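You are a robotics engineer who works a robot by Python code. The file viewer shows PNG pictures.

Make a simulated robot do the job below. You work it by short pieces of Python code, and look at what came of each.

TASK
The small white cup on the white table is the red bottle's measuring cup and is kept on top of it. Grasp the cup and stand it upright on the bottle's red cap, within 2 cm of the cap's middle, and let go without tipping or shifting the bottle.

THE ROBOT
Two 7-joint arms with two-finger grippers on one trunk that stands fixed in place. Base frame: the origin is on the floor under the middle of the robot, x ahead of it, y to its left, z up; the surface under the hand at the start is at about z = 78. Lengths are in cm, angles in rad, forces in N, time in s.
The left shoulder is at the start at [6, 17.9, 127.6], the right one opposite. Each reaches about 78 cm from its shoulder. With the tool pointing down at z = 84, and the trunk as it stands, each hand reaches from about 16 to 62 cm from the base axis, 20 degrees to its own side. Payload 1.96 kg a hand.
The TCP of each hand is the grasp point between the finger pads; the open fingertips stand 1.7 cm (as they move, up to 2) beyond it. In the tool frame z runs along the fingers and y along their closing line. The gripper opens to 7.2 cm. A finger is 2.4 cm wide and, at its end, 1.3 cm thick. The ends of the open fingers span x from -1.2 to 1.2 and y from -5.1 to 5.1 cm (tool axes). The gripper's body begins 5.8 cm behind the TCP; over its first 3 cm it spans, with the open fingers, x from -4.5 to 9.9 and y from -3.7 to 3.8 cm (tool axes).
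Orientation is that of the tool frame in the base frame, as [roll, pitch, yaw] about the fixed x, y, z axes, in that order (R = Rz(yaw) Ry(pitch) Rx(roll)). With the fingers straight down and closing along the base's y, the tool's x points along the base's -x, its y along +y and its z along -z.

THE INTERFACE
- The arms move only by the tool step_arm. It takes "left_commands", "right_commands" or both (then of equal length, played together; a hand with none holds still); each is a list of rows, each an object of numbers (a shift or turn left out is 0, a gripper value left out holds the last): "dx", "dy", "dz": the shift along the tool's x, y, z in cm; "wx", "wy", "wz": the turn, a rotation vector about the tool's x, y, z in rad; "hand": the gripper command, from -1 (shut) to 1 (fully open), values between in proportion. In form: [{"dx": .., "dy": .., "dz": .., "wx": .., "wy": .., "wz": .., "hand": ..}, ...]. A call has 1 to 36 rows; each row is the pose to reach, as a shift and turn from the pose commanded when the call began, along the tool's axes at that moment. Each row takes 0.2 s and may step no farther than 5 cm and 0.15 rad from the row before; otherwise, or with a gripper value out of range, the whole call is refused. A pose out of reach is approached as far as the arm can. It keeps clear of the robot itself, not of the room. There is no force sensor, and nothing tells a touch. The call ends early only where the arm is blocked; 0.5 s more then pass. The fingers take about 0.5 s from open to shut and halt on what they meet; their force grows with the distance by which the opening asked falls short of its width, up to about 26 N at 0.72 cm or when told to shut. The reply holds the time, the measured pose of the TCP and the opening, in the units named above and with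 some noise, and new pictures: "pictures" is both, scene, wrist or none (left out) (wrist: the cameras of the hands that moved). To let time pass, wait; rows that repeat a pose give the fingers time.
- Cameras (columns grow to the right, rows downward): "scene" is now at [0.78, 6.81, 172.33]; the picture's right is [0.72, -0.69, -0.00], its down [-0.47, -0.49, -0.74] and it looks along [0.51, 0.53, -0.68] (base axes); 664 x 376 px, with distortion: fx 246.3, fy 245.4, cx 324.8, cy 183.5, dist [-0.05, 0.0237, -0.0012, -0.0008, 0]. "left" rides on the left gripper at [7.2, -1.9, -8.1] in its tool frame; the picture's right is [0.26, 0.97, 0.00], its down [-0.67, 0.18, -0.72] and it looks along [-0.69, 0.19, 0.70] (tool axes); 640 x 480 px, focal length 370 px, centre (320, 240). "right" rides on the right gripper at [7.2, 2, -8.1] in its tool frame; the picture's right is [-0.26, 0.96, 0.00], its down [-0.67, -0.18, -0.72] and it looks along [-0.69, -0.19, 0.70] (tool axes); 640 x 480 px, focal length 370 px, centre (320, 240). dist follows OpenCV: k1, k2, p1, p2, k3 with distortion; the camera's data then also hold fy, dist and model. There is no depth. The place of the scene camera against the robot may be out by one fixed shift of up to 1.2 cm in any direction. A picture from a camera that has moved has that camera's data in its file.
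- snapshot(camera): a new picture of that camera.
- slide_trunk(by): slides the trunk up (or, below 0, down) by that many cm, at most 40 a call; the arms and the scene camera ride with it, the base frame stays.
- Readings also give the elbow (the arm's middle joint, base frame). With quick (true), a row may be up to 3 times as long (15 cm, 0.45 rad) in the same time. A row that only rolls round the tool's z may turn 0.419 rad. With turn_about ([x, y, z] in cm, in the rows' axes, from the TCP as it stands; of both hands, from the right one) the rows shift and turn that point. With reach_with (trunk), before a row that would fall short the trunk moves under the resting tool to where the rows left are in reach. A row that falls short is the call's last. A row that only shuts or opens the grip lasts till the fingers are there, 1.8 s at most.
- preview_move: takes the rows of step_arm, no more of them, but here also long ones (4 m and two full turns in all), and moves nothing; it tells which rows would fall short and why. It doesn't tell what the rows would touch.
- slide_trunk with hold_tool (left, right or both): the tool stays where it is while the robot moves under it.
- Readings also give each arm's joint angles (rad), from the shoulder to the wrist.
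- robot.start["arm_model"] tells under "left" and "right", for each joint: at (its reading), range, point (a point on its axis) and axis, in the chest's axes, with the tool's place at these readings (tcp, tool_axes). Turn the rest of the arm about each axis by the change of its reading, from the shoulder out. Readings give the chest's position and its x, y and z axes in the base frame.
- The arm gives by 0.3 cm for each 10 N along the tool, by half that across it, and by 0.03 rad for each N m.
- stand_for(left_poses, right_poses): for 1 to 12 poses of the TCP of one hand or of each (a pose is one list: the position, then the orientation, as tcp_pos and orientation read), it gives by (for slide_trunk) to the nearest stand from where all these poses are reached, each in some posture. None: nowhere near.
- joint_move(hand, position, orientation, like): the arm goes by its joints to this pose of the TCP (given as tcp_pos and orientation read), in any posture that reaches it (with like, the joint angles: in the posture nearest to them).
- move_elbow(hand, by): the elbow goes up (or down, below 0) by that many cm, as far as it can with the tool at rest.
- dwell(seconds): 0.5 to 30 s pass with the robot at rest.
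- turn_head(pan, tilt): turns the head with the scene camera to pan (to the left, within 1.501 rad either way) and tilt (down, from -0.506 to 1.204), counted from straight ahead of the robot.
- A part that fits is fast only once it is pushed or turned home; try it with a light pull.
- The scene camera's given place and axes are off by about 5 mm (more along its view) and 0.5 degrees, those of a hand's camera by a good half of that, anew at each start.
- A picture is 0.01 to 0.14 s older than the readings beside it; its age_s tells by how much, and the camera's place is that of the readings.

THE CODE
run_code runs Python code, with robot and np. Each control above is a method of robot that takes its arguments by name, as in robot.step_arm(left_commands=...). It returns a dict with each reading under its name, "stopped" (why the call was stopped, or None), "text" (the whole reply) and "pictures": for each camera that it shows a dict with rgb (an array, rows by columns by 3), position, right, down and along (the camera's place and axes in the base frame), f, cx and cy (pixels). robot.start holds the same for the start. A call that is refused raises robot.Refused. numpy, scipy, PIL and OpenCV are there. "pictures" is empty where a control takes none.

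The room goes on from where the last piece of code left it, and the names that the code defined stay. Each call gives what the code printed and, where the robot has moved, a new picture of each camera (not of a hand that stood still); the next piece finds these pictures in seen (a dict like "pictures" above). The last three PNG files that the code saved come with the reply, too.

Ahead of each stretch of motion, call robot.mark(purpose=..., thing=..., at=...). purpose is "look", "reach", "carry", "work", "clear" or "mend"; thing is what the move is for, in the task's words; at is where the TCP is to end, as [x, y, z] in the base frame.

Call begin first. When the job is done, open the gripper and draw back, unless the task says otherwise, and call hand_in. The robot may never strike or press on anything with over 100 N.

Request:
begin()

```text
The code runs in /workdir/runs/start0.
time: 0.0
left_tcp_pos: [28.52, 33.88, 120.48]
left_orientation: [3.141, -0.002, 3.142]
left_opening: 7.19
left_joint angles: [0.552, -0.122, -0.07, 2.318, -0.01, 0.946, -0.614]
left_elbow: [6.02, 18.05, 154.65]
right_tcp_pos: [49.59, -28.84, 115.35]
right_orientation: [-3.141, -0.001, 3.141]
right_opening: 7.18
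right_joint angles: [0.983, 0.813, 1.031, 1.623, 2.391, -1.148, -2.906]
right_elbow: [20.02, -33.47, 144.73]
trunk travel left (down, up): [-82.1, 16.9]
chest position: [0.06, -0.08, 127.53]
chest axes: [[1.0, -0.0004, -0.0013], [0.0004, 1.0, 0.0002], [0.0013, -0.0002, 1.0]]
head pan, tilt: [0.808, 0.744]
at 0 s; pictures: scene, right, left
```

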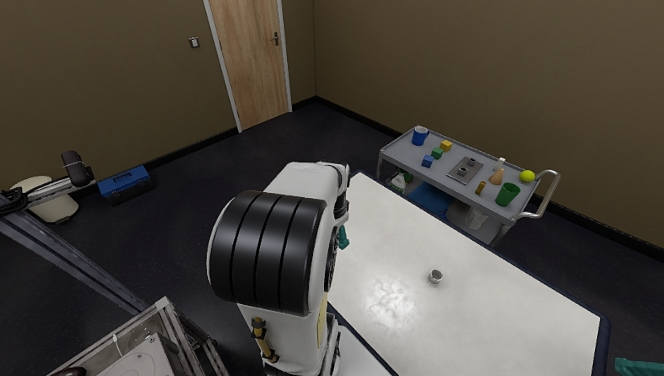

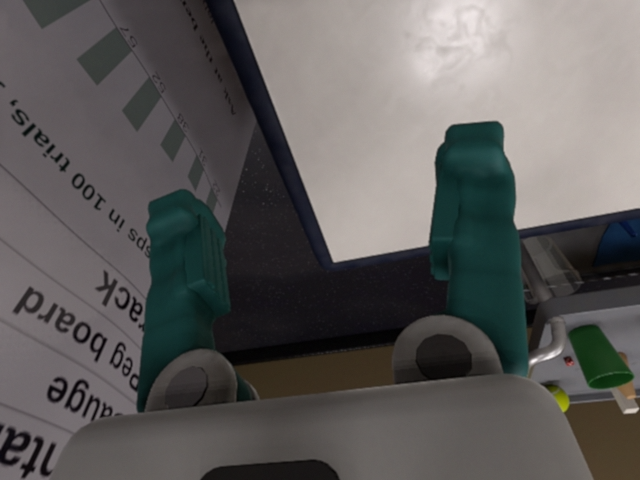

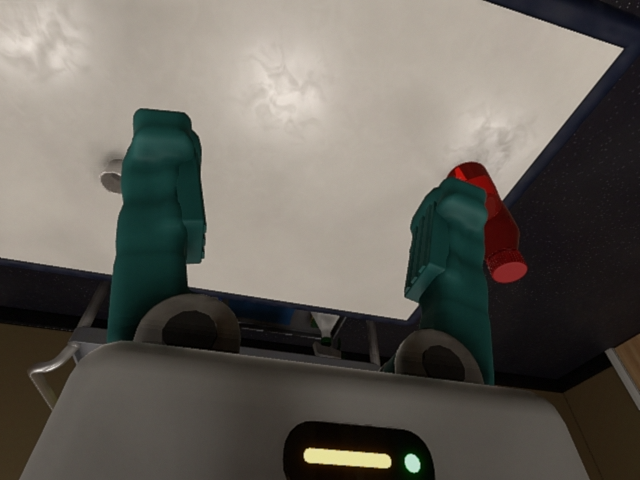

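```python
from PIL import Image
import cv2
print(robot.start.keys())
P=robot.start['pictures']
for k,v in P.items():
    print(k,{a:(b if a!='rgb' else b.shape) for a,b in v.items()})
print(robot.start['arm_model'])
def save(img,name,box=None,s=1):
    im=Image.fromarray(img)
    if box: im=im.crop(box)
    im=im.resize((int(im.width*s),int(im.height*s)),Image.LANCZOS)
    im.save(name)
save(P['scene']['rgb'],'a.png',(300,130,664,376),3.5)
save(P['left']['rgb'],'b.png',(400,120,580,320),5)
save(P['scene']['rgb'],'c.png',(410,255,460,295),16)
```

```text
dict_keys(['stopped', 'text', 'time', 'left_tcp_pos', 'left_orientation', 'left_opening', 'left_joint angles', 'left_elbow', 'right_tcp_pos', 'right_orientation', 'right_opening', 'right_joint angles', 'right_elbow', 'trunk travel left (down, up)', 'chest position', 'chest axes', 'head pan, tilt', 'pictures', 'arm_model'])
scene {'position': array([  0.78,   6.81, 172.33]), 'right': array([ 0.7223, -0.6915, -0.0011]), 'down': array([-0.4687, -0.4884, -0.736 ]), 'along': array([ 0.5084,  0.5322, -0.677 ]), 'f': 246.3, 'cx': 324.8, 'cy': 183.5, 'fy': 245.4, 'dist': array([-0.05  ,  0.0237, -0.0012, -0.0008,  0.    ]), 'model': 'radial', 'age_s': 0.024, 'rgb': (376, 664, 3)}
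right {'position': array([ 42.16, -26.94, 123.45]), 'right': array([2.623e-01, 9.650e-01, 9.000e-04]), 'down': array([ 0.6743, -0.1839,  0.7151]), 'along': array([ 0.6903, -0.1869, -0.699 ]), 'f': 369.9, 'cx': 320.0, 'cy': 240.0, 'age_s': 0.057, 'rgb': (480, 640, 3)}
left {'position': array([ 21.39,  32.06, 128.48]), 'right': array([-2.615e-01,  9.652e-01,  7.000e-04]), 'down': array([0.675 , 0.1824, 0.7149]), 'along': array([ 0.6899,  0.1874, -0.6992]), 'f': 369.9, 'cx': 320.0, 'cy': 240.0, 'age_s': 0.052, 'rgb': (480, 640, 3)}
{'left': {'at': [0.55083, -0.1227, -0.06946, 2.3185, -0.01012, 0.94527, -0.61401], 'range': [[-2.25147, 2.25147], [-0.31416, 2.70526], [-2.56563, 2.56563], [0.03491, 2.56563], [-2.86234, 2.86234], [-2.00713, 0.95993], [-3.00197, 3.00197]], 'point': [[5.84, 17.88, -9.96], [5.83, 17.88, 0.04], [4.97, 17.36, 8.08], [5.77, 18.15, 27.26], [14.05, 24.02, 24.2], [28.18, 33.96, 11.76], [28.19, 33.96, 4.76]], 'axis': [[-0.0013, 0.0002, 1.0], [-0.5234, 0.8521, -0.0009], [0.1056, 0.0639, -0.9924], [-0.5807, 0.814, -0.0094], [-0.6637, -0.4667, 0.5846], [-0.5759, 0.8175, -0.0012], [-0.0016, 0.0003, 1.0]], 'slides': [False, False, False, False, False, False, False], 'tcp': [28.21, 33.95, -7.04], 'tool_axes': [[-1.0, 0.0003, -0.0016], [0.0003, 1.0, -0.0003], [0.0016, -0.0003, -1.0]]}, 'right': {'at': [0.98332, 0.81245, 1.03097, 1.62351, 2.3904, -1.14912, -2.90632], 'range': [[-2.25147, 2.25147], [-0.31416, 2.70526], [-2.56563, 2.56563], [0.03491, 2.56563], [-2.86234, 2.86234], [-2.00713, 0.95993], [-3.00197, 3.00197]], 'point': [[5.84, -17.83, -9.95], [5.83, -17.83, 0.05], [9.08, -22.72, 5.62], [19.81, -33.51, 17.35], [30.26, -33.43, 15.57], [49.16, -28.9, 6.89], [49.18, -28.91, -0.11]], 'axis': [[0.0013, -0.0002, -1.0], [0.8324, 0.5542, 0.001], [0.4015, -0.6042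, 0.6883], [0.1001, 0.776, 0.6227], [0.8879, 0.2127, -0.4078], [0.2332, -0.9724, 0.0006], [0.0017, -0.0002, -1.0]], 'slides': [False, False, False, False, False, False, False], 'tcp': [49.2, -28.91, -11.91], 'tool_axes': [[-1.0, 0.0, -0.0017], [0.0, 1.0, -0.0002], [0.0017, -0.0002, -1.0]]}}
at 0 s; pictures: a.png, b.png, c.png
```

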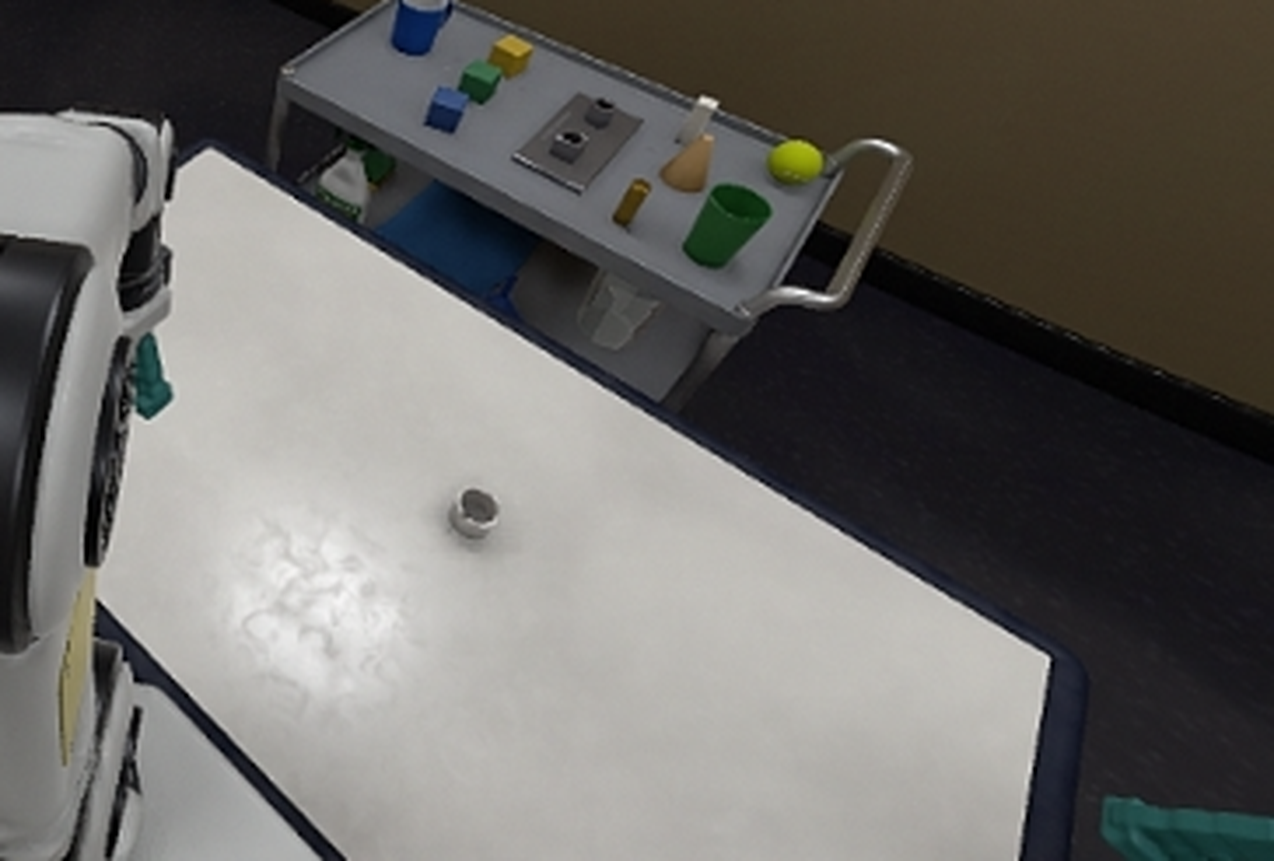

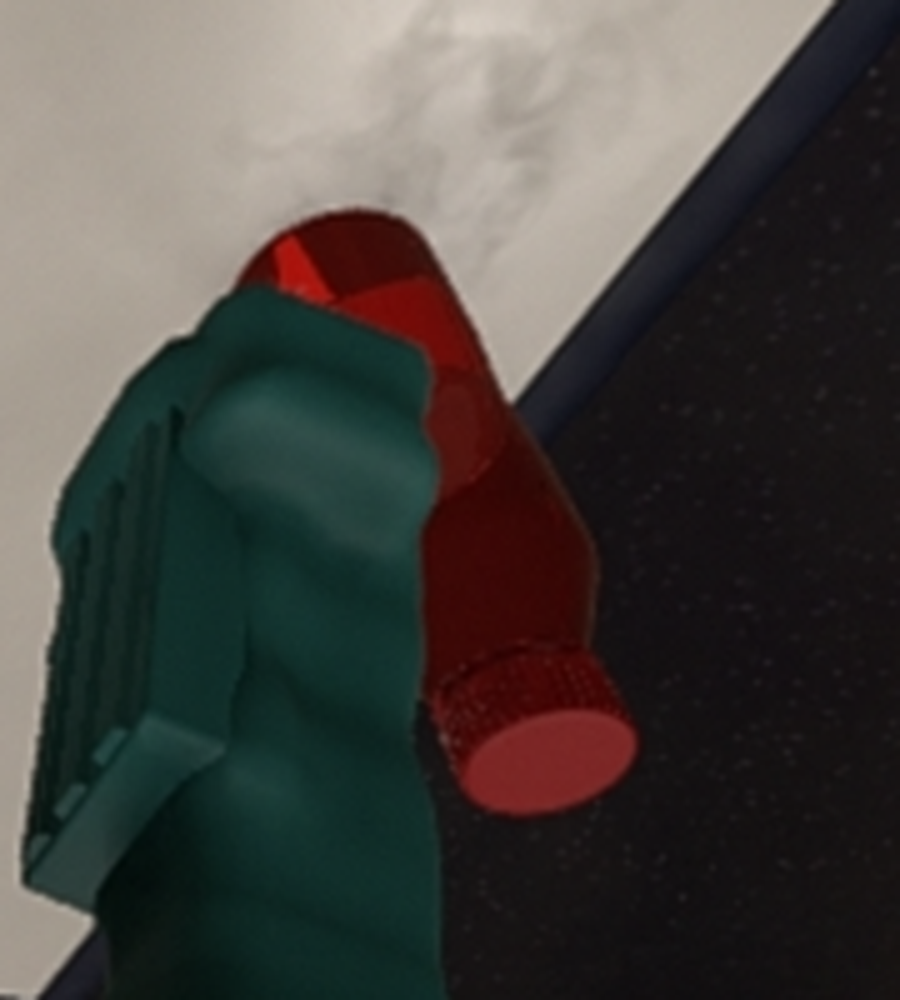

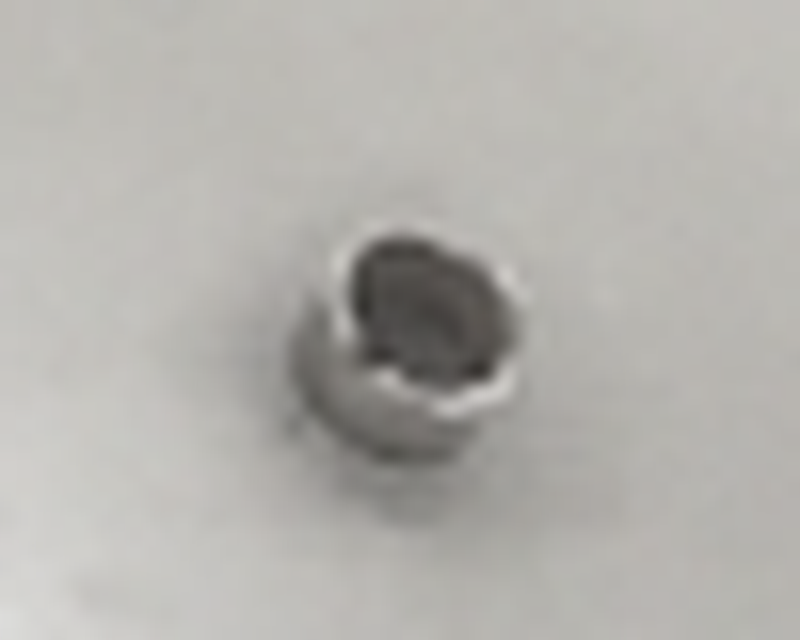

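```python
def ray(c,u,v):
    if 'dist' in c and c.get('dist') is not None:
        K=np.array([[c['f'],0,c['cx']],[0,c.get('fy',c['f']),c['cy']],[0,0,1.]])
        x,y=cv2.undistortPoints(np.array([[[u,v]]],float),K,np.array(c['dist'],float))[0,0]
    else:
        x,y=(u-c['cx'])/c['f'],(v-c['cy'])/c['f']
    d=x*np.array(c['right'])+y*np.array(c['down'])+np.array(c['along'])
    return np.array(c['position'],float),d/np.linalg.norm(d)
def onz(c,u,v,z):
    o,d=ray(c,u,v); return o+d*(z-o[2])/d[2]
def proj(c,p):
    p=np.atleast_2d(np.array(p,float))-np.array(c['position'])
    X=np.stack([p@np.array(c['right']),p@np.array(c['down']),p@np.array(c['along'])],1)
    if 'dist' in c and c.get('dist') is not None:
        K=np.array([[c['f'],0,c['cx']],[0,c.get('fy',c['f']),c['cy']],[0,0,1.]])
        return cv2.projectPoints(X,np.zeros(3),np.zeros(3),K,np.array(c['dist'],float))[0][:,0]
    return np.stack([c['cx']+c['f']*X[:,0]/X[:,2],c['cy']+c['f']*X[:,1]/X[:,2]],1)
def tri(rs):
    A=np.zeros((3,3));b=np.zeros(3)
    for o,d in rs:
        M=np.eye(3)-np.outer(d,d);A+=M;b+=M@o
    p=np.linalg.solve(A,b)
    return p,[np.linalg.norm((np.eye(3)-np.outer(d,d))@(p-o)) for o,d in rs]
S,L,R_=P['scene'],P['left'],P['right']
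print('cup base',onz(S,434.4,278.8,78),'rim',onz(S,436.9,274.7,81))
print('cup L',onz(L,113,182,81), tri([ray(S,436.9,274.7),ray(L,114,182)]))
# table corners
print('corner far left',tri([ray(S,360,172.3),ray(L,408,319)]))
print('corner far right',tri([ray(S,600,317.5),ray(R_,333,262)]))
for z in (95,98,100,102,105): print(z,'cap',onz(L,509.8,272.4,z))
print('bottle base edge',onz(L,466,163,78),onz(L,467,178,78))
save(L['rgb'],'a.png',(85,140,145,210),12)
```

```text
cup base [64.10549521  9.34104092 78.        ] rim [64.36659818  9.41132908 81.        ]
cup L [64.11498624  9.75356485 81.        ] (array([65.04146093,  9.42897372, 79.97273144]), [np.float64(0.03491791442971847), np.float64(0.034917914429729316)])
corner far left (array([95.98244168, 75.72197161, 75.60834175]), [np.float64(0.3866255656174998), np.float64(0.386625565617514)])
corner far right (array([ 90.36984211, -37.66870903,  80.91131937]), [np.float64(0.19908425830540685), np.float64(0.19908425830539886)])
95 cap [53.74510362 68.82421971 95.        ]
98 cap [50.84590079 65.52993479 98.        ]
100 cap [ 48.9130989   63.33374485 100.        ]
102 cap [ 46.98029701  61.1375549  102.        ]
105 cap [ 44.08109417  57.84326998 105.        ]
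bottle base edge [47.95815323 63.64327015 78.        ] [50.54299324 65.37856235 78.        ]
at 0 s; pictures: a.png
```

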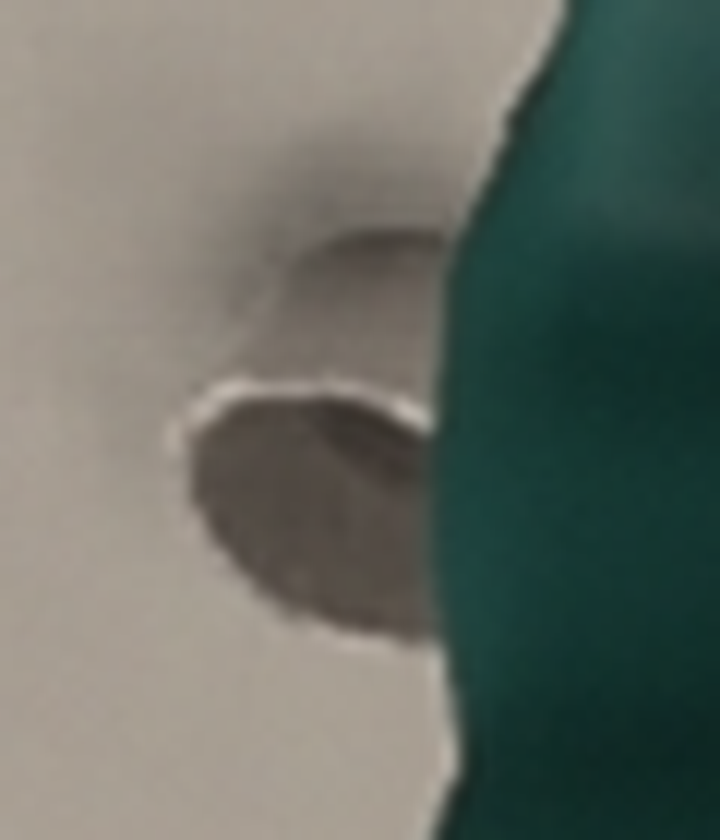

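```python
from scipy.spatial.transform import Rotation as Rot
from scipy.optimize import least_squares
def Rtool(th,yaw):
    # fingers tilted th from straight down toward heading yaw; camera side toward the robot
    z=np.array([np.sin(th),0,-np.cos(th)]);y=np.array([0,1.,0]);x=np.cross(y,z)
    return Rot.from_euler('z',yaw).as_matrix()@np.stack([x,y,z],1)
def rpy(R): return Rot.from_matrix(R).as_euler('xyz').tolist()
def Rof(o): return Rot.from_euler('xyz',o).as_matrix()
sh=np.array([5.9,17.8])
cup=np.array([64.4,9.5,80.7]);cap=np.array([50.7,65.5,101.])
yc=np.arctan2(*(cup[:2]-sh)[::-1]);yb=np.arctan2(*(cap[:2]-sh)[::-1]);print(yc,yb)
for d in (20,25,30,35,40):
    th=np.radians(d)
    poses=[list(cup)+rpy(Rtool(th,yc)),list(cap)+rpy(Rtool(th,yb)),list(cap+[0,0,5])+rpy(Rtool(th,yb))]
    try: print(d,robot.stand_for(left_poses=[[float(a) for a in p] for p in poses])['text'])
    except Exception as e: print(d,e)
print('near edge',onz(S,330,303,78),onz(S,392,374,78),onz(L,623,48,78),onz(L,490,2,78))
AM=robot.start['arm_model']['left']
def fk(q,cz=127.53):
    R=np.eye(3);t=np.zeros(3);pts=[]
    for i in range(7):
        a=np.array(AM['axis'][i]);a/=np.linalg.norm(a);p=np.array(AM['point'][i])
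        pts.append(R@p+t)
        Ri=Rot.from_rotvec(a*(q[i]-AM['at'][i])).as_matrix()
        t=t+R@(p-Ri@p);R=R@Ri
    off=np.array([0.3,-0.08,cz])
    return R@np.array(AM['tcp'])+t+off,R@np.array(AM['tool_axes']).T,np.array(pts)+off
rg=np.array(AM['range'])
def ik(p,R,q0,cz):
    def f(q):
        a,b,_=fk(q,cz);return np.r_[a-p,30*Rot.from_matrix(b@R.T).as_rotvec(),0.05*(q-q0)]
    s=least_squares(f,np.clip(q0,rg[:,0]+1e-3,rg[:,1]-1e-3),bounds=(rg[:,0],rg[:,1]))
    return s.x,np.linalg.norm(s.fun[:6])
q0=np.array(AM['at'])
for d in (30,35):
  for dz in (0,-10,-15,-20):
    th=np.radians(d)
    for n,p,y in (('cup',cup,yc),('cap',cap,yb),('cap+5',cap+[0,0,5],yb)):
        q,e=ik(p,Rtool(th,y),q0,127.53+dz);print(d,dz,n,q.round(2),round(e,2))
```

```text
-0.1409396590134846 0.8167392489789788
20 by: None
25 by: None
30 by: None
35 by: -10.0
40 by: -20.0
near edge [27.34030733 31.88228617 78.        ] [25.93244496  2.96079346 78.        ] [27.30440463 73.74628453 78.        ] [27.28858087 54.43384069 78.        ]
30 0 cup [-0.16  1.85 -0.07  0.52  0.14  0.25 -0.07] 0.0
30 0 cap [ 0.77  1.35 -0.13  0.75  0.2   0.52 -0.09] 0.0
30 0 cap+5 [ 0.76  1.22 -0.14  0.84  0.2   0.57 -0.1 ] 0.0
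30 -10 cup [-0.17  1.38 -0.06  1.08  0.23  0.16 -0.18] 0.0
30 -10 cap [ 0.75  1.12 -0.15  0.86  0.19  0.65 -0.09] 0.0
30 -10 cap+5 [ 0.75  1.04 -0.15  0.84  0.17  0.75 -0.08] 0.0
30 -15 cup [-0.18  1.22 -0.06  1.22  0.22  0.18 -0.17] 0.0
30 -15 cap [ 0.75  1.04 -0.15  0.84  0.17  0.75 -0.08] 0.0
30 -15 cap+5 [ 0.76  0.99 -0.14  0.76  0.15  0.87 -0.06] 0.0
30 -20 cup [-0.18  1.08 -0.07  1.31  0.18  0.24 -0.14] 0.0
30 -20 cap [ 0.76  0.99 -0.14  0.76  0.15  0.87 -0.06] 0.0
30 -20 cap+5 [ 0.82  0.94  0.    0.71 -0.    0.96 -0.  ] 0.6
35 0 cup [-0.16  1.8  -0.05  0.65  0.27  0.08 -0.21] 0.0
35 0 cap [ 0.76  1.3  -0.13  0.89  0.26  0.35 -0.15] 0.0
35 0 cap+5 [ 0.75  1.17 -0.14  0.97  0.25  0.41 -0.15] 0.0
35 -10 cup [-0.14  1.37 -0.    1.16  0.3   0.01 -0.3 ] 0.0
35 -10 cap [ 0.74  1.06 -0.15  1.    0.23  0.48 -0.13] 0.0
35 -10 cap+5 [ 0.74  0.97 -0.16  0.99  0.21  0.58 -0.11] 0.0
35 -15 cup [-0.15  1.21 -0.02  1.29  0.29  0.04 -0.27] 0.0
35 -15 cap [ 0.74  0.97 -0.16  0.99  0.21  0.58 -0.11] 0.0
35 -15 cap+5 [ 0.74  0.91 -0.16  0.93  0.19  0.69 -0.09] 0.0
35 -20 cup [-0.17  1.06 -0.04  1.38  0.26  0.09 -0.23] 0.0
35 -20 cap [ 0.74  0.91 -0.16  0.93  0.19  0.69 -0.09] 0.0
35 -20 cap+5 [ 0.75  0.88 -0.16  0.82  0.16  0.83 -0.07] 0.0
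at 0 s; pictures: scene
```

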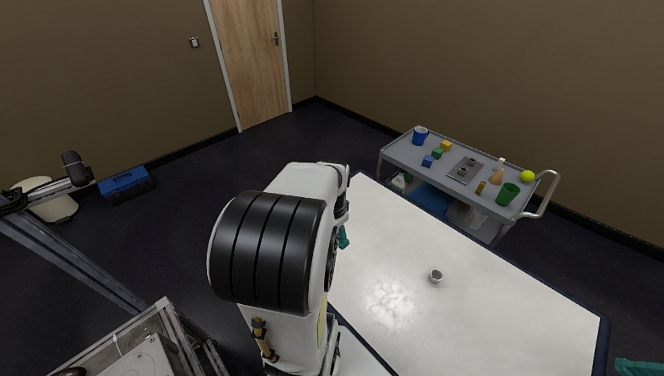

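```python
def rows_from(p0,R0,poses,hands=None):
    out=[]
    for i,(p,R) in enumerate(poses):
        d=R0.T@(np.array(p)-p0);w=Rot.from_matrix(R0.T@R).as_rotvec()
        r=dict(dx=float(d[0]),dy=float(d[1]),dz=float(d[2]),wx=float(w[0]),wy=float(w[1]),wz=float(w[2]))
        if hands is not None and hands[i] is not None: r['hand']=float(hands[i])
        out.append(r)
    return out
p0=np.array(robot.start['left_tcp_pos']);R0=Rof(robot.start['left_orientation'])
for d in (33,35,38):
    th=np.radians(d);Rc=Rtool(th,yc);Rb=Rtool(th,yb)
    poses=[(cup-8*Rc[:,2],Rc),(cup,Rc),(cup+[-2,3,15],Rc),([60,40,105],Rtool(th,0.4)),(cap+[0,0,4],Rb),(cap,Rb),(cap-8*Rb[:,2],Rb)]
    print(d,robot.preview_move(left_commands=rows_from(p0,R0,poses))['text'])
```

```text
33 every row is in reach
35 every row is in reach
38 every row is in reach
at 0 s; pictures: scene
```

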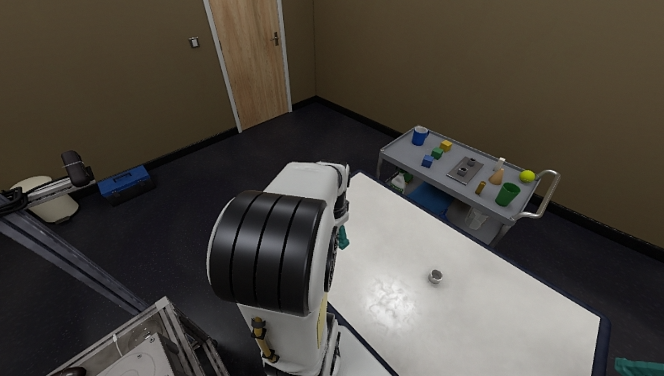

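```python
th=np.radians(35);Rc=Rtool(th,yc);Rb=Rtool(th,yb)
uc=np.array([np.cos(yc),np.sin(yc),0]);ub=np.array([np.cos(yb),np.sin(yb),0])
for m in (1,2,3):
    c2=cup+m*uc-[0,0,0.7];b2=cap+m*ub
    poses=[(c2-8*Rc[:,2],Rc),(c2,Rc),(c2+[-2,3,15],Rc),([60,40,105],Rtool(th,0.4)),(b2+[0,0,4],Rb),(b2-[0,0,2],Rb),(b2-8*Rb[:,2],Rb)]
    print(m,robot.preview_move(left_commands=rows_from(p0,R0,poses))['text'])
```

```text
1 every row is in reach
2 left hand would fall short: row 2 (row 2: the arm is stretched; short by 1.0 cm and 0.0 rad; another posture of the arm reaches the last pose; with reach_with the robot looks for a place from which the rows are in reach)
3 left hand would fall short: row 2 (row 2: the arm is stretched; short by 1.9 cm and 0.0 rad; another posture of the arm reaches the last pose; with reach_with the robot looks for a place from which the rows are in reach)
at 0 s; pictures: scene
```

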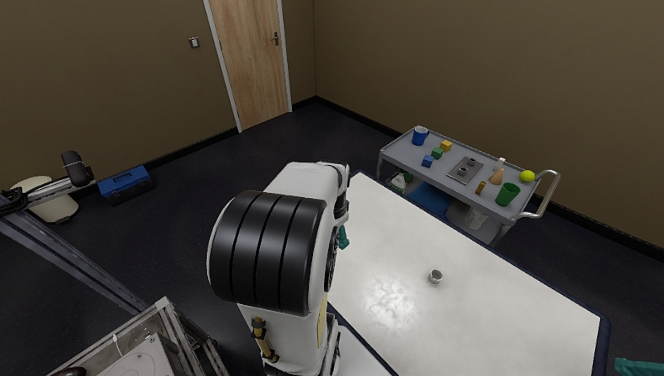

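```python
from scipy.spatial.transform import Slerp
def path(pa,Ra,pb,Rb,n,ease=True):
    s=np.arange(1,n+1)/n
    if ease: s=0.5*s+0.5*(3*s**2-2*s**3)
    sl=Slerp([0,1],Rot.from_matrix([Ra,Rb]))
    return [(pa+(pb-pa)*t,sl(min(t,1.)).as_matrix()) for t in s]
def short(r):
    print({k:r[k] for k in ('stopped','time','left_tcp_pos','left_orientation','left_opening','left_joint angles','chest position') if k in r})
pre=cup-9*Rc[:,2]
robot.mark(purpose='reach',thing='small white cup',at=[float(a) for a in pre])
r=robot.slide_trunk(by=-10);short(r)
L1=robot.snapshot(camera='left')['pictures']['left']
cp=np.array(r['left_tcp_pos']);cR=Rof(r['left_orientation'])
ps=path(cp,cR,pre,Rc,15)
r=robot.step_arm(left_commands=rows_from(cp,cR,ps),pictures='both');short(r)
cp,cR=ps[-1]
L2,S2=r['pictures']['left'],r['pictures']['scene']
print(pre,rpy(Rc))
save(L1['rgb'],'a.png')
```

```text
{'stopped': None, 'time': 1.8, 'left_tcp_pos': [28.55, 33.94, 110.45], 'left_orientation': [3.141, -0.002, 3.142], 'left_opening': 7.19, 'left_joint angles': [0.541, -0.12, -0.077, 2.32, -0.012, 0.944, -0.613], 'chest position': [0.17, -0.1, 117.49]}
{'stopped': None, 'time': 6.0, 'left_tcp_pos': [59.24, 10.28, 88.25], 'left_orientation': [-3.136, 0.61, 3.006], 'left_opening': 7.19, 'left_joint angles': [-0.106, 0.998, 0.042, 1.637, 0.173, -0.108, -0.197], 'chest position': [0.28, 0.06, 117.59]}
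[59.28899808 10.2251507  88.0723684 ] [3.141592653589793, 0.6108652381980155, 3.000652994576309]
at 6 s; pictures: scene, right, left, a.png
```

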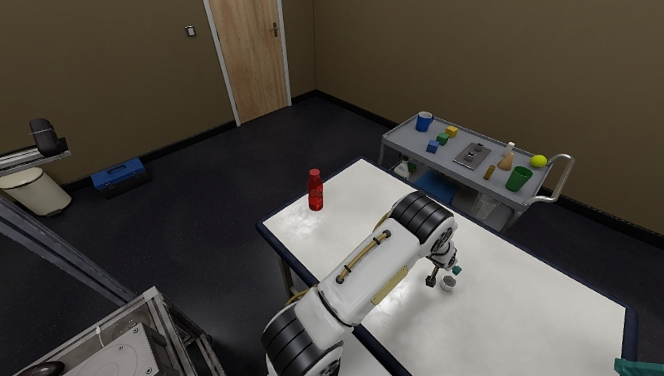

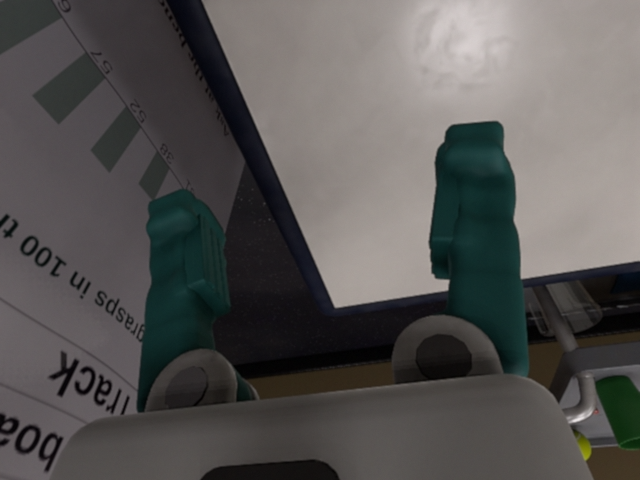

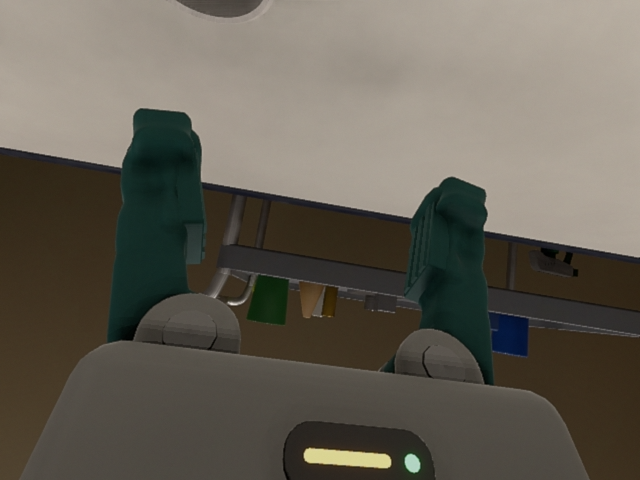

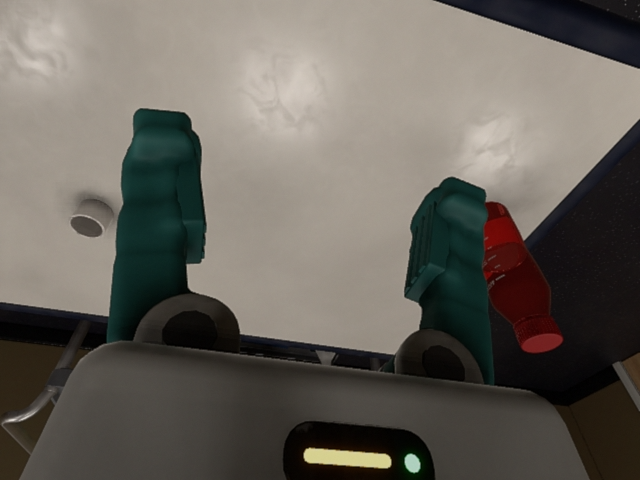

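```python
for n,c in (('L1',L1),('L2',L2),('S2',S2)):
    print(n,{a:b for a,b in c.items() if a!='rgb'})
print(proj(L2,[[64.4,9.5,81],[66.9,9.2,81]]),proj(S2,[[64.4,9.5,81]]),proj(L1,[[64.4,9.5,81]]))
save(L2['rgb'],'a.png',(150,0,300,50),8)
save(S2['rgb'],'b.png',(420,255,480,305),16)
save(L1['rgb'],'c.png',(60,188,125,248),14)
```

```text
L1 {'position': array([ 21.39,  32.09, 118.51]), 'right': array([-2.626e-01,  9.649e-01,  6.000e-04]), 'down': array([0.6737, 0.1828, 0.7161]), 'along': array([ 0.6908,  0.1884, -0.6981]), 'f': 369.9, 'cx': 320.0, 'cy': 240.0, 'age_s': 0.037}
L2 {'position': array([48.59,  9.83, 90.58]), 'right': array([-0.0785,  0.9848, -0.1547]), 'down': array([0.1672, 0.166 , 0.9719]), 'along': array([ 0.9828,  0.0503, -0.1778]), 'f': 369.9, 'cx': 320.0, 'cy': 240.0, 'age_s': 0.041}
S2 {'position': array([  0.93,   6.73, 162.44]), 'right': array([ 0.7226, -0.6912, -0.0022]), 'down': array([-0.4693, -0.4883, -0.7358]), 'along': array([ 0.5075,  0.5327, -0.6772]), 'f': 246.3, 'cx': 324.8, 'cy': 183.5, 'fy': 245.4, 'dist': array([-0.05  ,  0.0237, -0.0012, -0.0008,  0.    ]), 'model': 'radial', 'age_s': 0.047}
[[318.19518843  95.64277696]
 [309.17136051 120.49211375]] [[445.08892188 261.61871974]] [[ 82.80750914 225.57014834]]
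at 6 s; pictures: a.png, b.png, c.png
```

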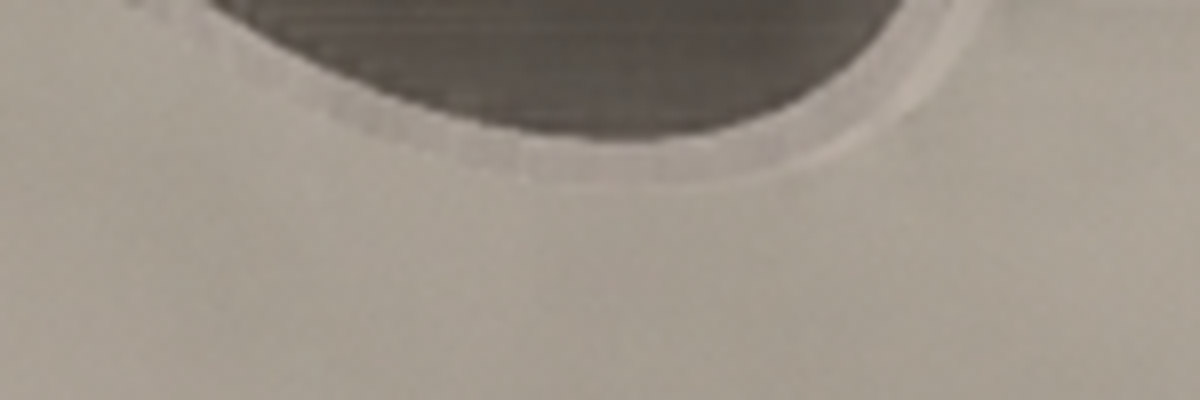

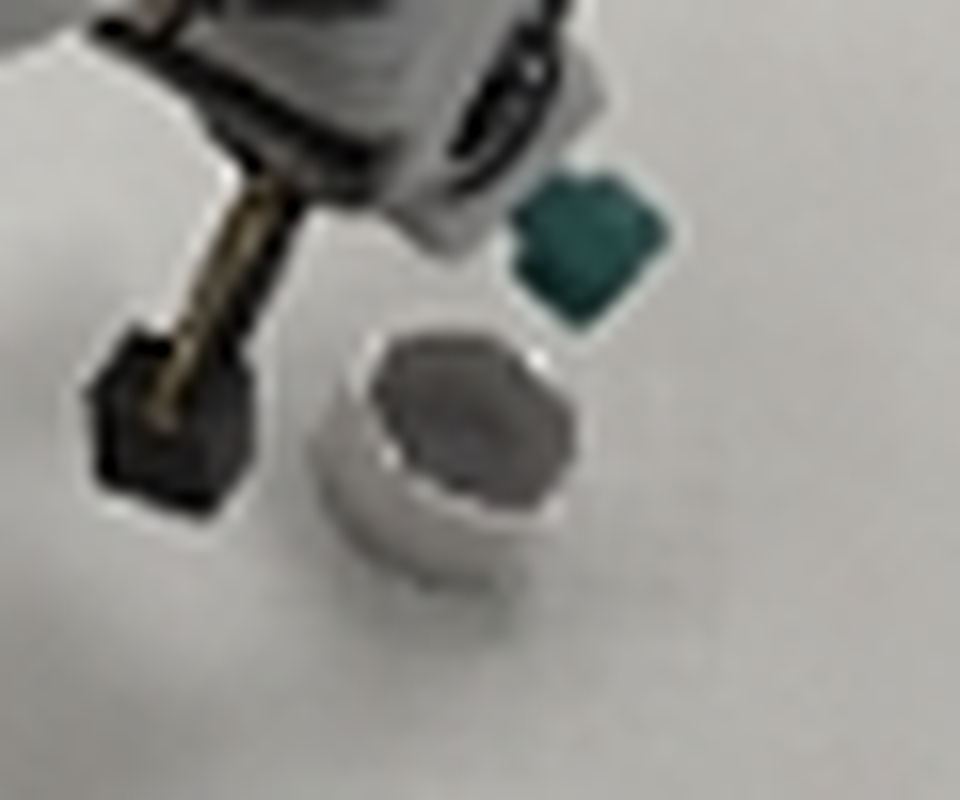

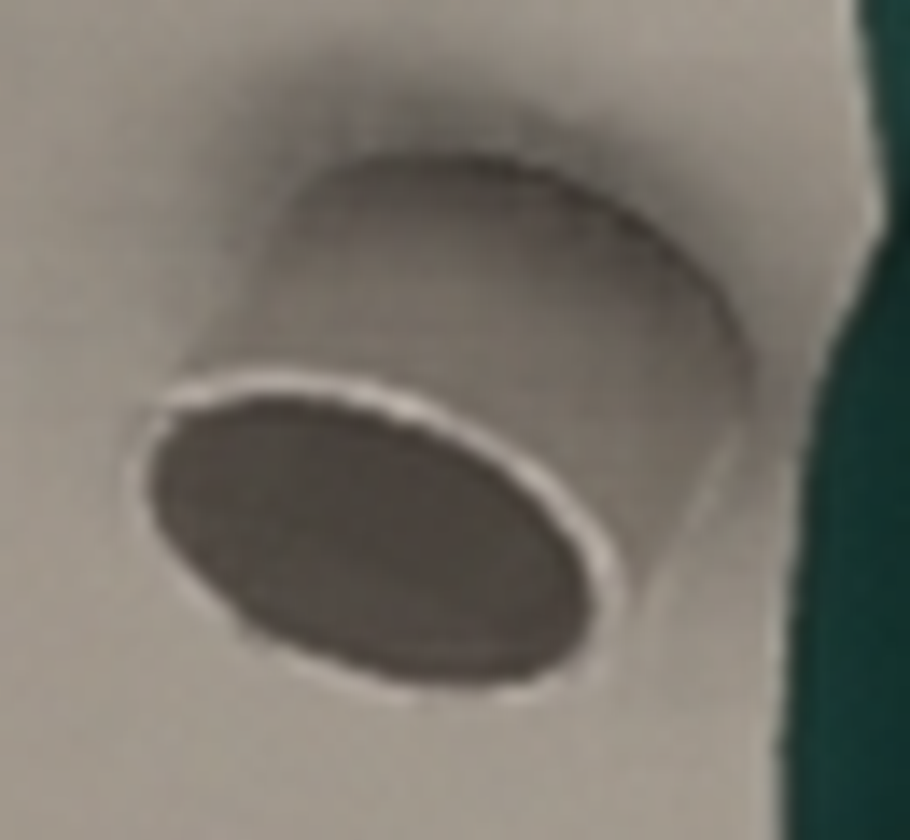

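```python
S3=robot.snapshot(camera='scene')['pictures']['scene'];L3=robot.snapshot(camera='left')['pictures']['left']
print('before',tri([ray(S,436.9,274.7),ray(L1,60+372/14-0.5,188+540/14-0.5),ray(L,85+370/12,140+515/12)]))
for z in (80,81,82): print(z,'now',onz(S2,420+472/16-.5,255+420/16-.5,z),onz(L2,228,17.5,z))
print(np.abs(S3['rgb'][265:300,435:465].astype(int)-S2['rgb'][265:300,435:465]).mean(),np.abs(L3['rgb'][:40,160:290].astype(int)-L2['rgb'][:40,160:290]).mean())
save(S3['rgb'],'a.png',(280,150,520,330),5)
save(L3['rgb'],'b.png',(150,0,300,50),8)
save(S3['rgb'],'c.png',(295,160,335,220),16)
```

```text
before (array([65.11674376,  9.54389931, 80.10265487]), [np.float64(0.14723764582826906), np.float64(0.20330514185158094), np.float64(0.19139459583014118)])
80 now [59.16152871  5.01775919 80.        ] [61.76870502  5.52620322 80.        ]
81 now [58.45517829  5.03852873 81.        ] [60.52308072  5.93298931 81.        ]
82 now [57.74882787  5.05929827 82.        ] [59.27745643  6.33977539 82.        ]
0.8326984126984127 18.358653846153846
at 6 s; pictures: a.png, b.png, c.png
```

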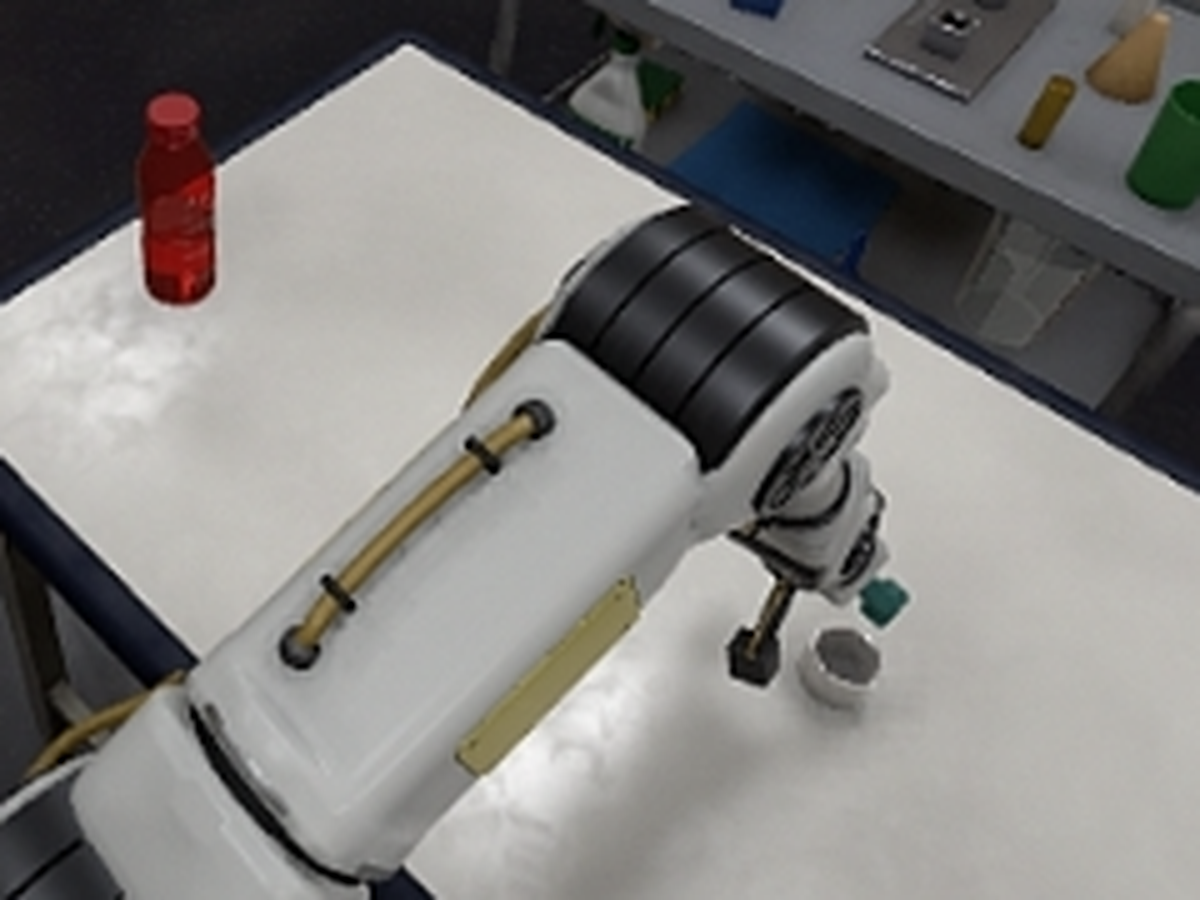

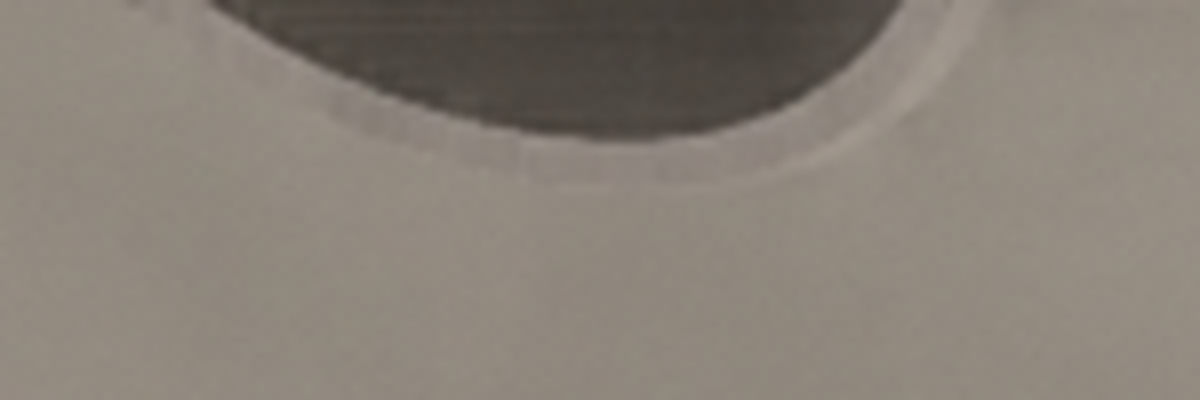

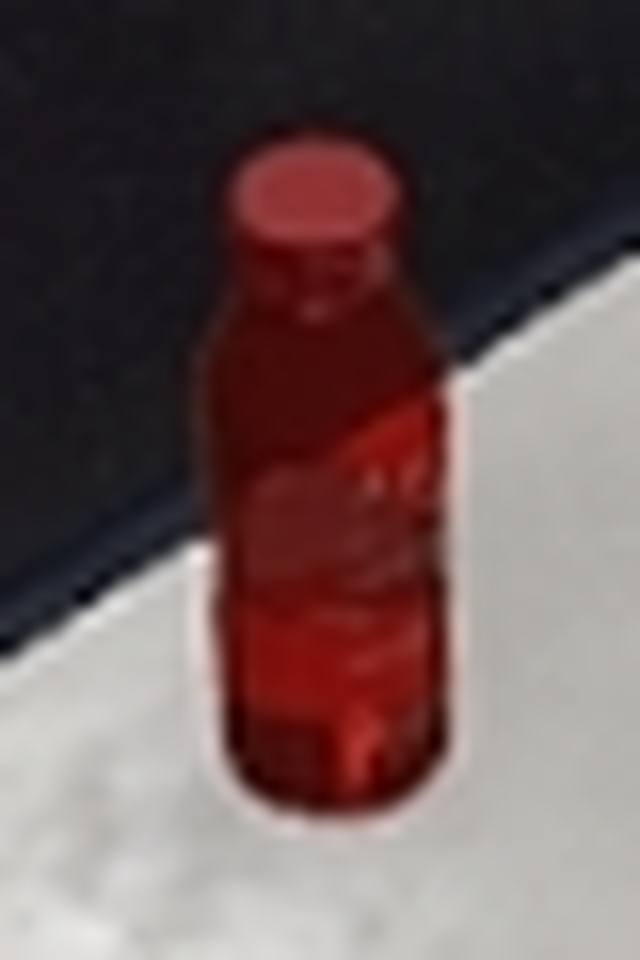

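```python
from scipy.ndimage import map_coordinates, gaussian_filter
def radial_edges(img,c,rmin,rmax,sign,angs,ch=None):
    g=img.astype(float).mean(2) if ch is None else ch(img.astype(float))
    out=[]
    for a in angs:
        rr=np.arange(rmin,rmax,0.1);u=c[0]+rr*np.cos(a);v=c[1]+rr*np.sin(a)
        ok=(v>=0)&(v<=g.shape[0]-1)
        if ok.sum()<15: continue
        rr,u,v=rr[ok],u[ok],v[ok]
        p=gaussian_filter(map_coordinates(g,[v,u],order=3,mode='nearest'),4)
        d=sign*np.gradient(p);i=np.argmax(d)
        if 2<i<len(rr)-3: out.append((u[i],v[i]))
    return np.array(out)
A=np.linspace(0,2*np.pi,48,endpoint=False)
eL1=radial_edges(L1['rgb'],(86.1,226.2),4,21,1,A)
eL0=radial_edges(L['rgb'],(114,182),4,19,1,np.linspace(1.3,4.9,24))
eS=radial_edges(S['rgb'],(436.4,274.2),2,8,1,A)
eS2=radial_edges(S3['rgb'],(449,280.7),2,9,1,A)
g=L2['rgb'].astype(float).mean(2)
eL2=[]
for u in range(179,260,3):
    p=gaussian_filter(map_coordinates(g,[np.arange(0,25,.1),np.full(250,u)],order=3,mode='nearest'),4);eL2.append((u,np.argmax(np.gradient(p))*.1))
eL2=np.array(eL2)
def circ_res(c,e,ctr,rad):
    t=np.linspace(0,2*np.pi,720);pp=proj(c,np.stack([ctr[0]+rad*np.cos(t),ctr[1]+rad*np.sin(t),np.full_like(t,ctr[2])],1))
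    pc=proj(c,ctr)[0]
    D=np.linalg.norm(e[:,None]-pp[None],axis=2);i=D.argmin(1)
    tang=pp[(i+1)%720]-pp[i-1];n=np.stack([tang[:,1],-tang[:,0]],1);n/=np.linalg.norm(n,axis=1)[:,None]+1e-9
    return ((e-pp[i])*n).sum(1)
def fit(items,x0,fixr=None,fixz=None):
    def f(x):
        z=x[2] if fixz is None else fixz;rad=x[3] if fixr is None else fixr
        return np.concatenate([w*circ_res(c,e,[x[0],x[1],z],rad) for c,e,w in items]+[1e-4*(x-x0)])
    s=least_squares(f,np.array(x0,float),loss='soft_l1',f_scale=0.5,diff_step=1e-4)
    return s.x.round(2),round(float(np.sqrt(np.mean(s.fun**2))),2)
print('old L0 L1',fit([(L,eL0,1),(L1,eL1,1)],[65,9.5,80,2.3]))
print('old all',fit([(L,eL0,1),(L1,eL1,1),(S,eS,1)],[65,9.5,80,2.3]))
print('new',fit([(L2,eL2,1),(S3,eS2,1)],[59.5,5.3,80,2.3]))
for z in (79.5,80,80.5,81,81.5):
    print(z,'L1',fit([(L1,eL1,1)],[65,9.5,80,2.3],fixz=z),'S',fit([(S,eS,1)],[65,9.5,80,2.3],fixz=z),'L2',fit([(L2,eL2,1)],[59.5,5.3,80,2.3],fixz=z),'S2',fit([(S3,eS2,1)],[59.5,5.3,80,2.3],fixz=z))
red=lambda im: im[...,0]
cL0=radial_edges(L['rgb'],(509.3,271.9),5,21,-1,A,red)
cL1=radial_edges(L1['rgb'],(542,342),5,25,-1,A,red)
cS=radial_edges(S3['rgb'],(314.2,171.3),1.5,7,-1,A,red)
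print('cap L0 L1',fit([(L,cL0,1),(L1,cL1,1)],[50.7,65.5,98,2.2]))
print('cap all',fit([(L,cL0,1),(L1,cL1,1),(S3,cS,1)],[50.7,65.5,98,2.2]))
def overlay(c,pts,box,s,name,curves=()):
    im=np.array(Image.fromarray(c['rgb']).crop(box).resize((int((box[2]-box[0])*s),int((box[3]-box[1])*s)),Image.LANCZOS))
    T=lambda p:(int((p[0]+.5-box[0])*s),int((p[1]+.5-box[1])*s))
    for p in pts: cv2.circle(im,T(p),2,(0,255,0),-1)
    for cu in curves:
        for p in proj(c,cu): cv2.circle(im,T(p),1,(0,120,255),-1)
    Image.fromarray(im).save(name)
overlay(L1,cL1,(480,190,580,370),6,'a.png')
overlay(L1,eL1,(60,188,125,248),12,'b.png')
```

```text
old L0 L1 (array([63.71, 10.28, 81.65,  2.  ]), 0.27)
old all (array([64.54,  9.83, 80.89,  2.03]), 0.41)
new (array([58.98,  5.18, 80.57,  2.15]), 0.36)
79.5 L1 (array([66.2 ,  9.04, 80.  ,  2.11]), 0.1) S (array([65.51,  9.74, 80.  ,  2.04]), 0.21) L2 (array([60.08,  4.69, 80.  ,  2.38]), 0.15) S2 (array([59.62,  5.02, 80.  ,  2.09]), 0.2)
80 L1 (array([65.62,  9.33, 80.  ,  2.08]), 0.1) S (array([65.16,  9.72, 80.  ,  2.03]), 0.21) L2 (array([59.56,  4.92, 80.  ,  2.27]), 0.15) S2 (array([59.27,  5.03, 80.  ,  2.07]), 0.2)
80.5 L1 (array([65.05,  9.63, 80.  ,  2.05]), 0.1) S (array([64.81,  9.71, 80.  ,  2.02]), 0.21) L2 (array([59.04,  5.15, 80.  ,  2.16]), 0.15) S2 (array([58.91,  5.04, 80.  ,  2.06]), 0.2)
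81 L1 (array([64.47,  9.92, 80.  ,  2.02]), 0.1) S (array([64.46,  9.69, 80.  ,  2.01]), 0.21) L2 (array([58.52,  5.38, 80.  ,  2.06]), 0.15) S2 (array([58.56,  5.05, 80.  ,  2.05]), 0.2)
81.5 L1 (array([63.9 , 10.22, 80.  ,  2.  ]), 0.1) S (array([64.11,  9.68, 80.  ,  2.  ]), 0.21) L2 (array([58.01,  5.62, 80.  , -1.95]), 0.15) S2 (array([58.2 ,  5.06, 80.  ,  2.04]), 0.2)
cap L0 L1 (array([50.32, 64.84, 98.53,  2.09]), 0.45)
cap all (array([50.43, 64.96, 98.45,  2.1 ]), 0.51)
at 6 s; pictures: a.png, b.png
```

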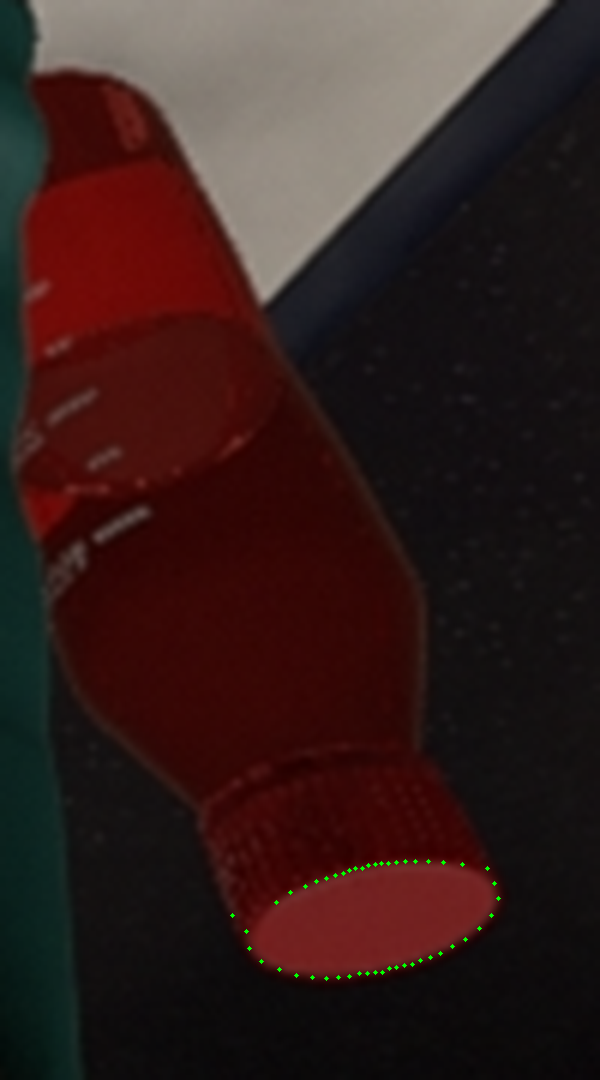

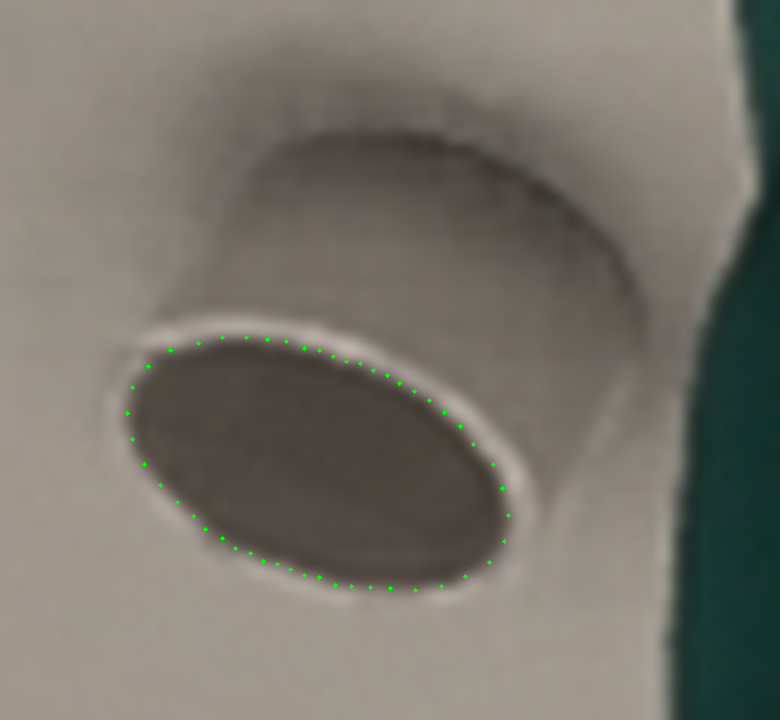

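```python
cup=np.array([58.45,5.35,80.3])
pre2=cup-5*Rc[:,2]
robot.mark(purpose='reach',thing='small white cup',at=[float(a) for a in pre2])
ps=path(cp,cR,pre2,Rc,5)
r=robot.step_arm(left_commands=rows_from(cp,cR,ps),pictures='both');short(r)
cp,cR=ps[-1];print(cp)
L4,S4=r['pictures']['left'],r['pictures']['scene']
def circle(c,rad,n=120):
    t=np.linspace(0,2*np.pi,n);return np.stack([c[0]+rad*np.cos(t),c[1]+rad*np.sin(t),np.full(n,c[2])],1)
overlay(L4,[],(180,0,480,260),4,'a.png',[circle([58.45,5.35,81.1],2.03),circle([58.45,5.35,78],2.3)])
```

```text
{'stopped': None, 'time': 7.4, 'left_tcp_pos': [55.52, 5.78, 84.5], 'left_orientation': [3.136, 0.615, 3.0], 'left_opening': 7.19, 'left_joint angles': [-0.279, 1.061, -0.016, 1.705, 0.279, -0.244, -0.157], 'chest position': [0.28, 0.04, 117.59]}
[55.61055449  5.7528615  84.39576022]
at 7 s; pictures: scene, left, a.png
```

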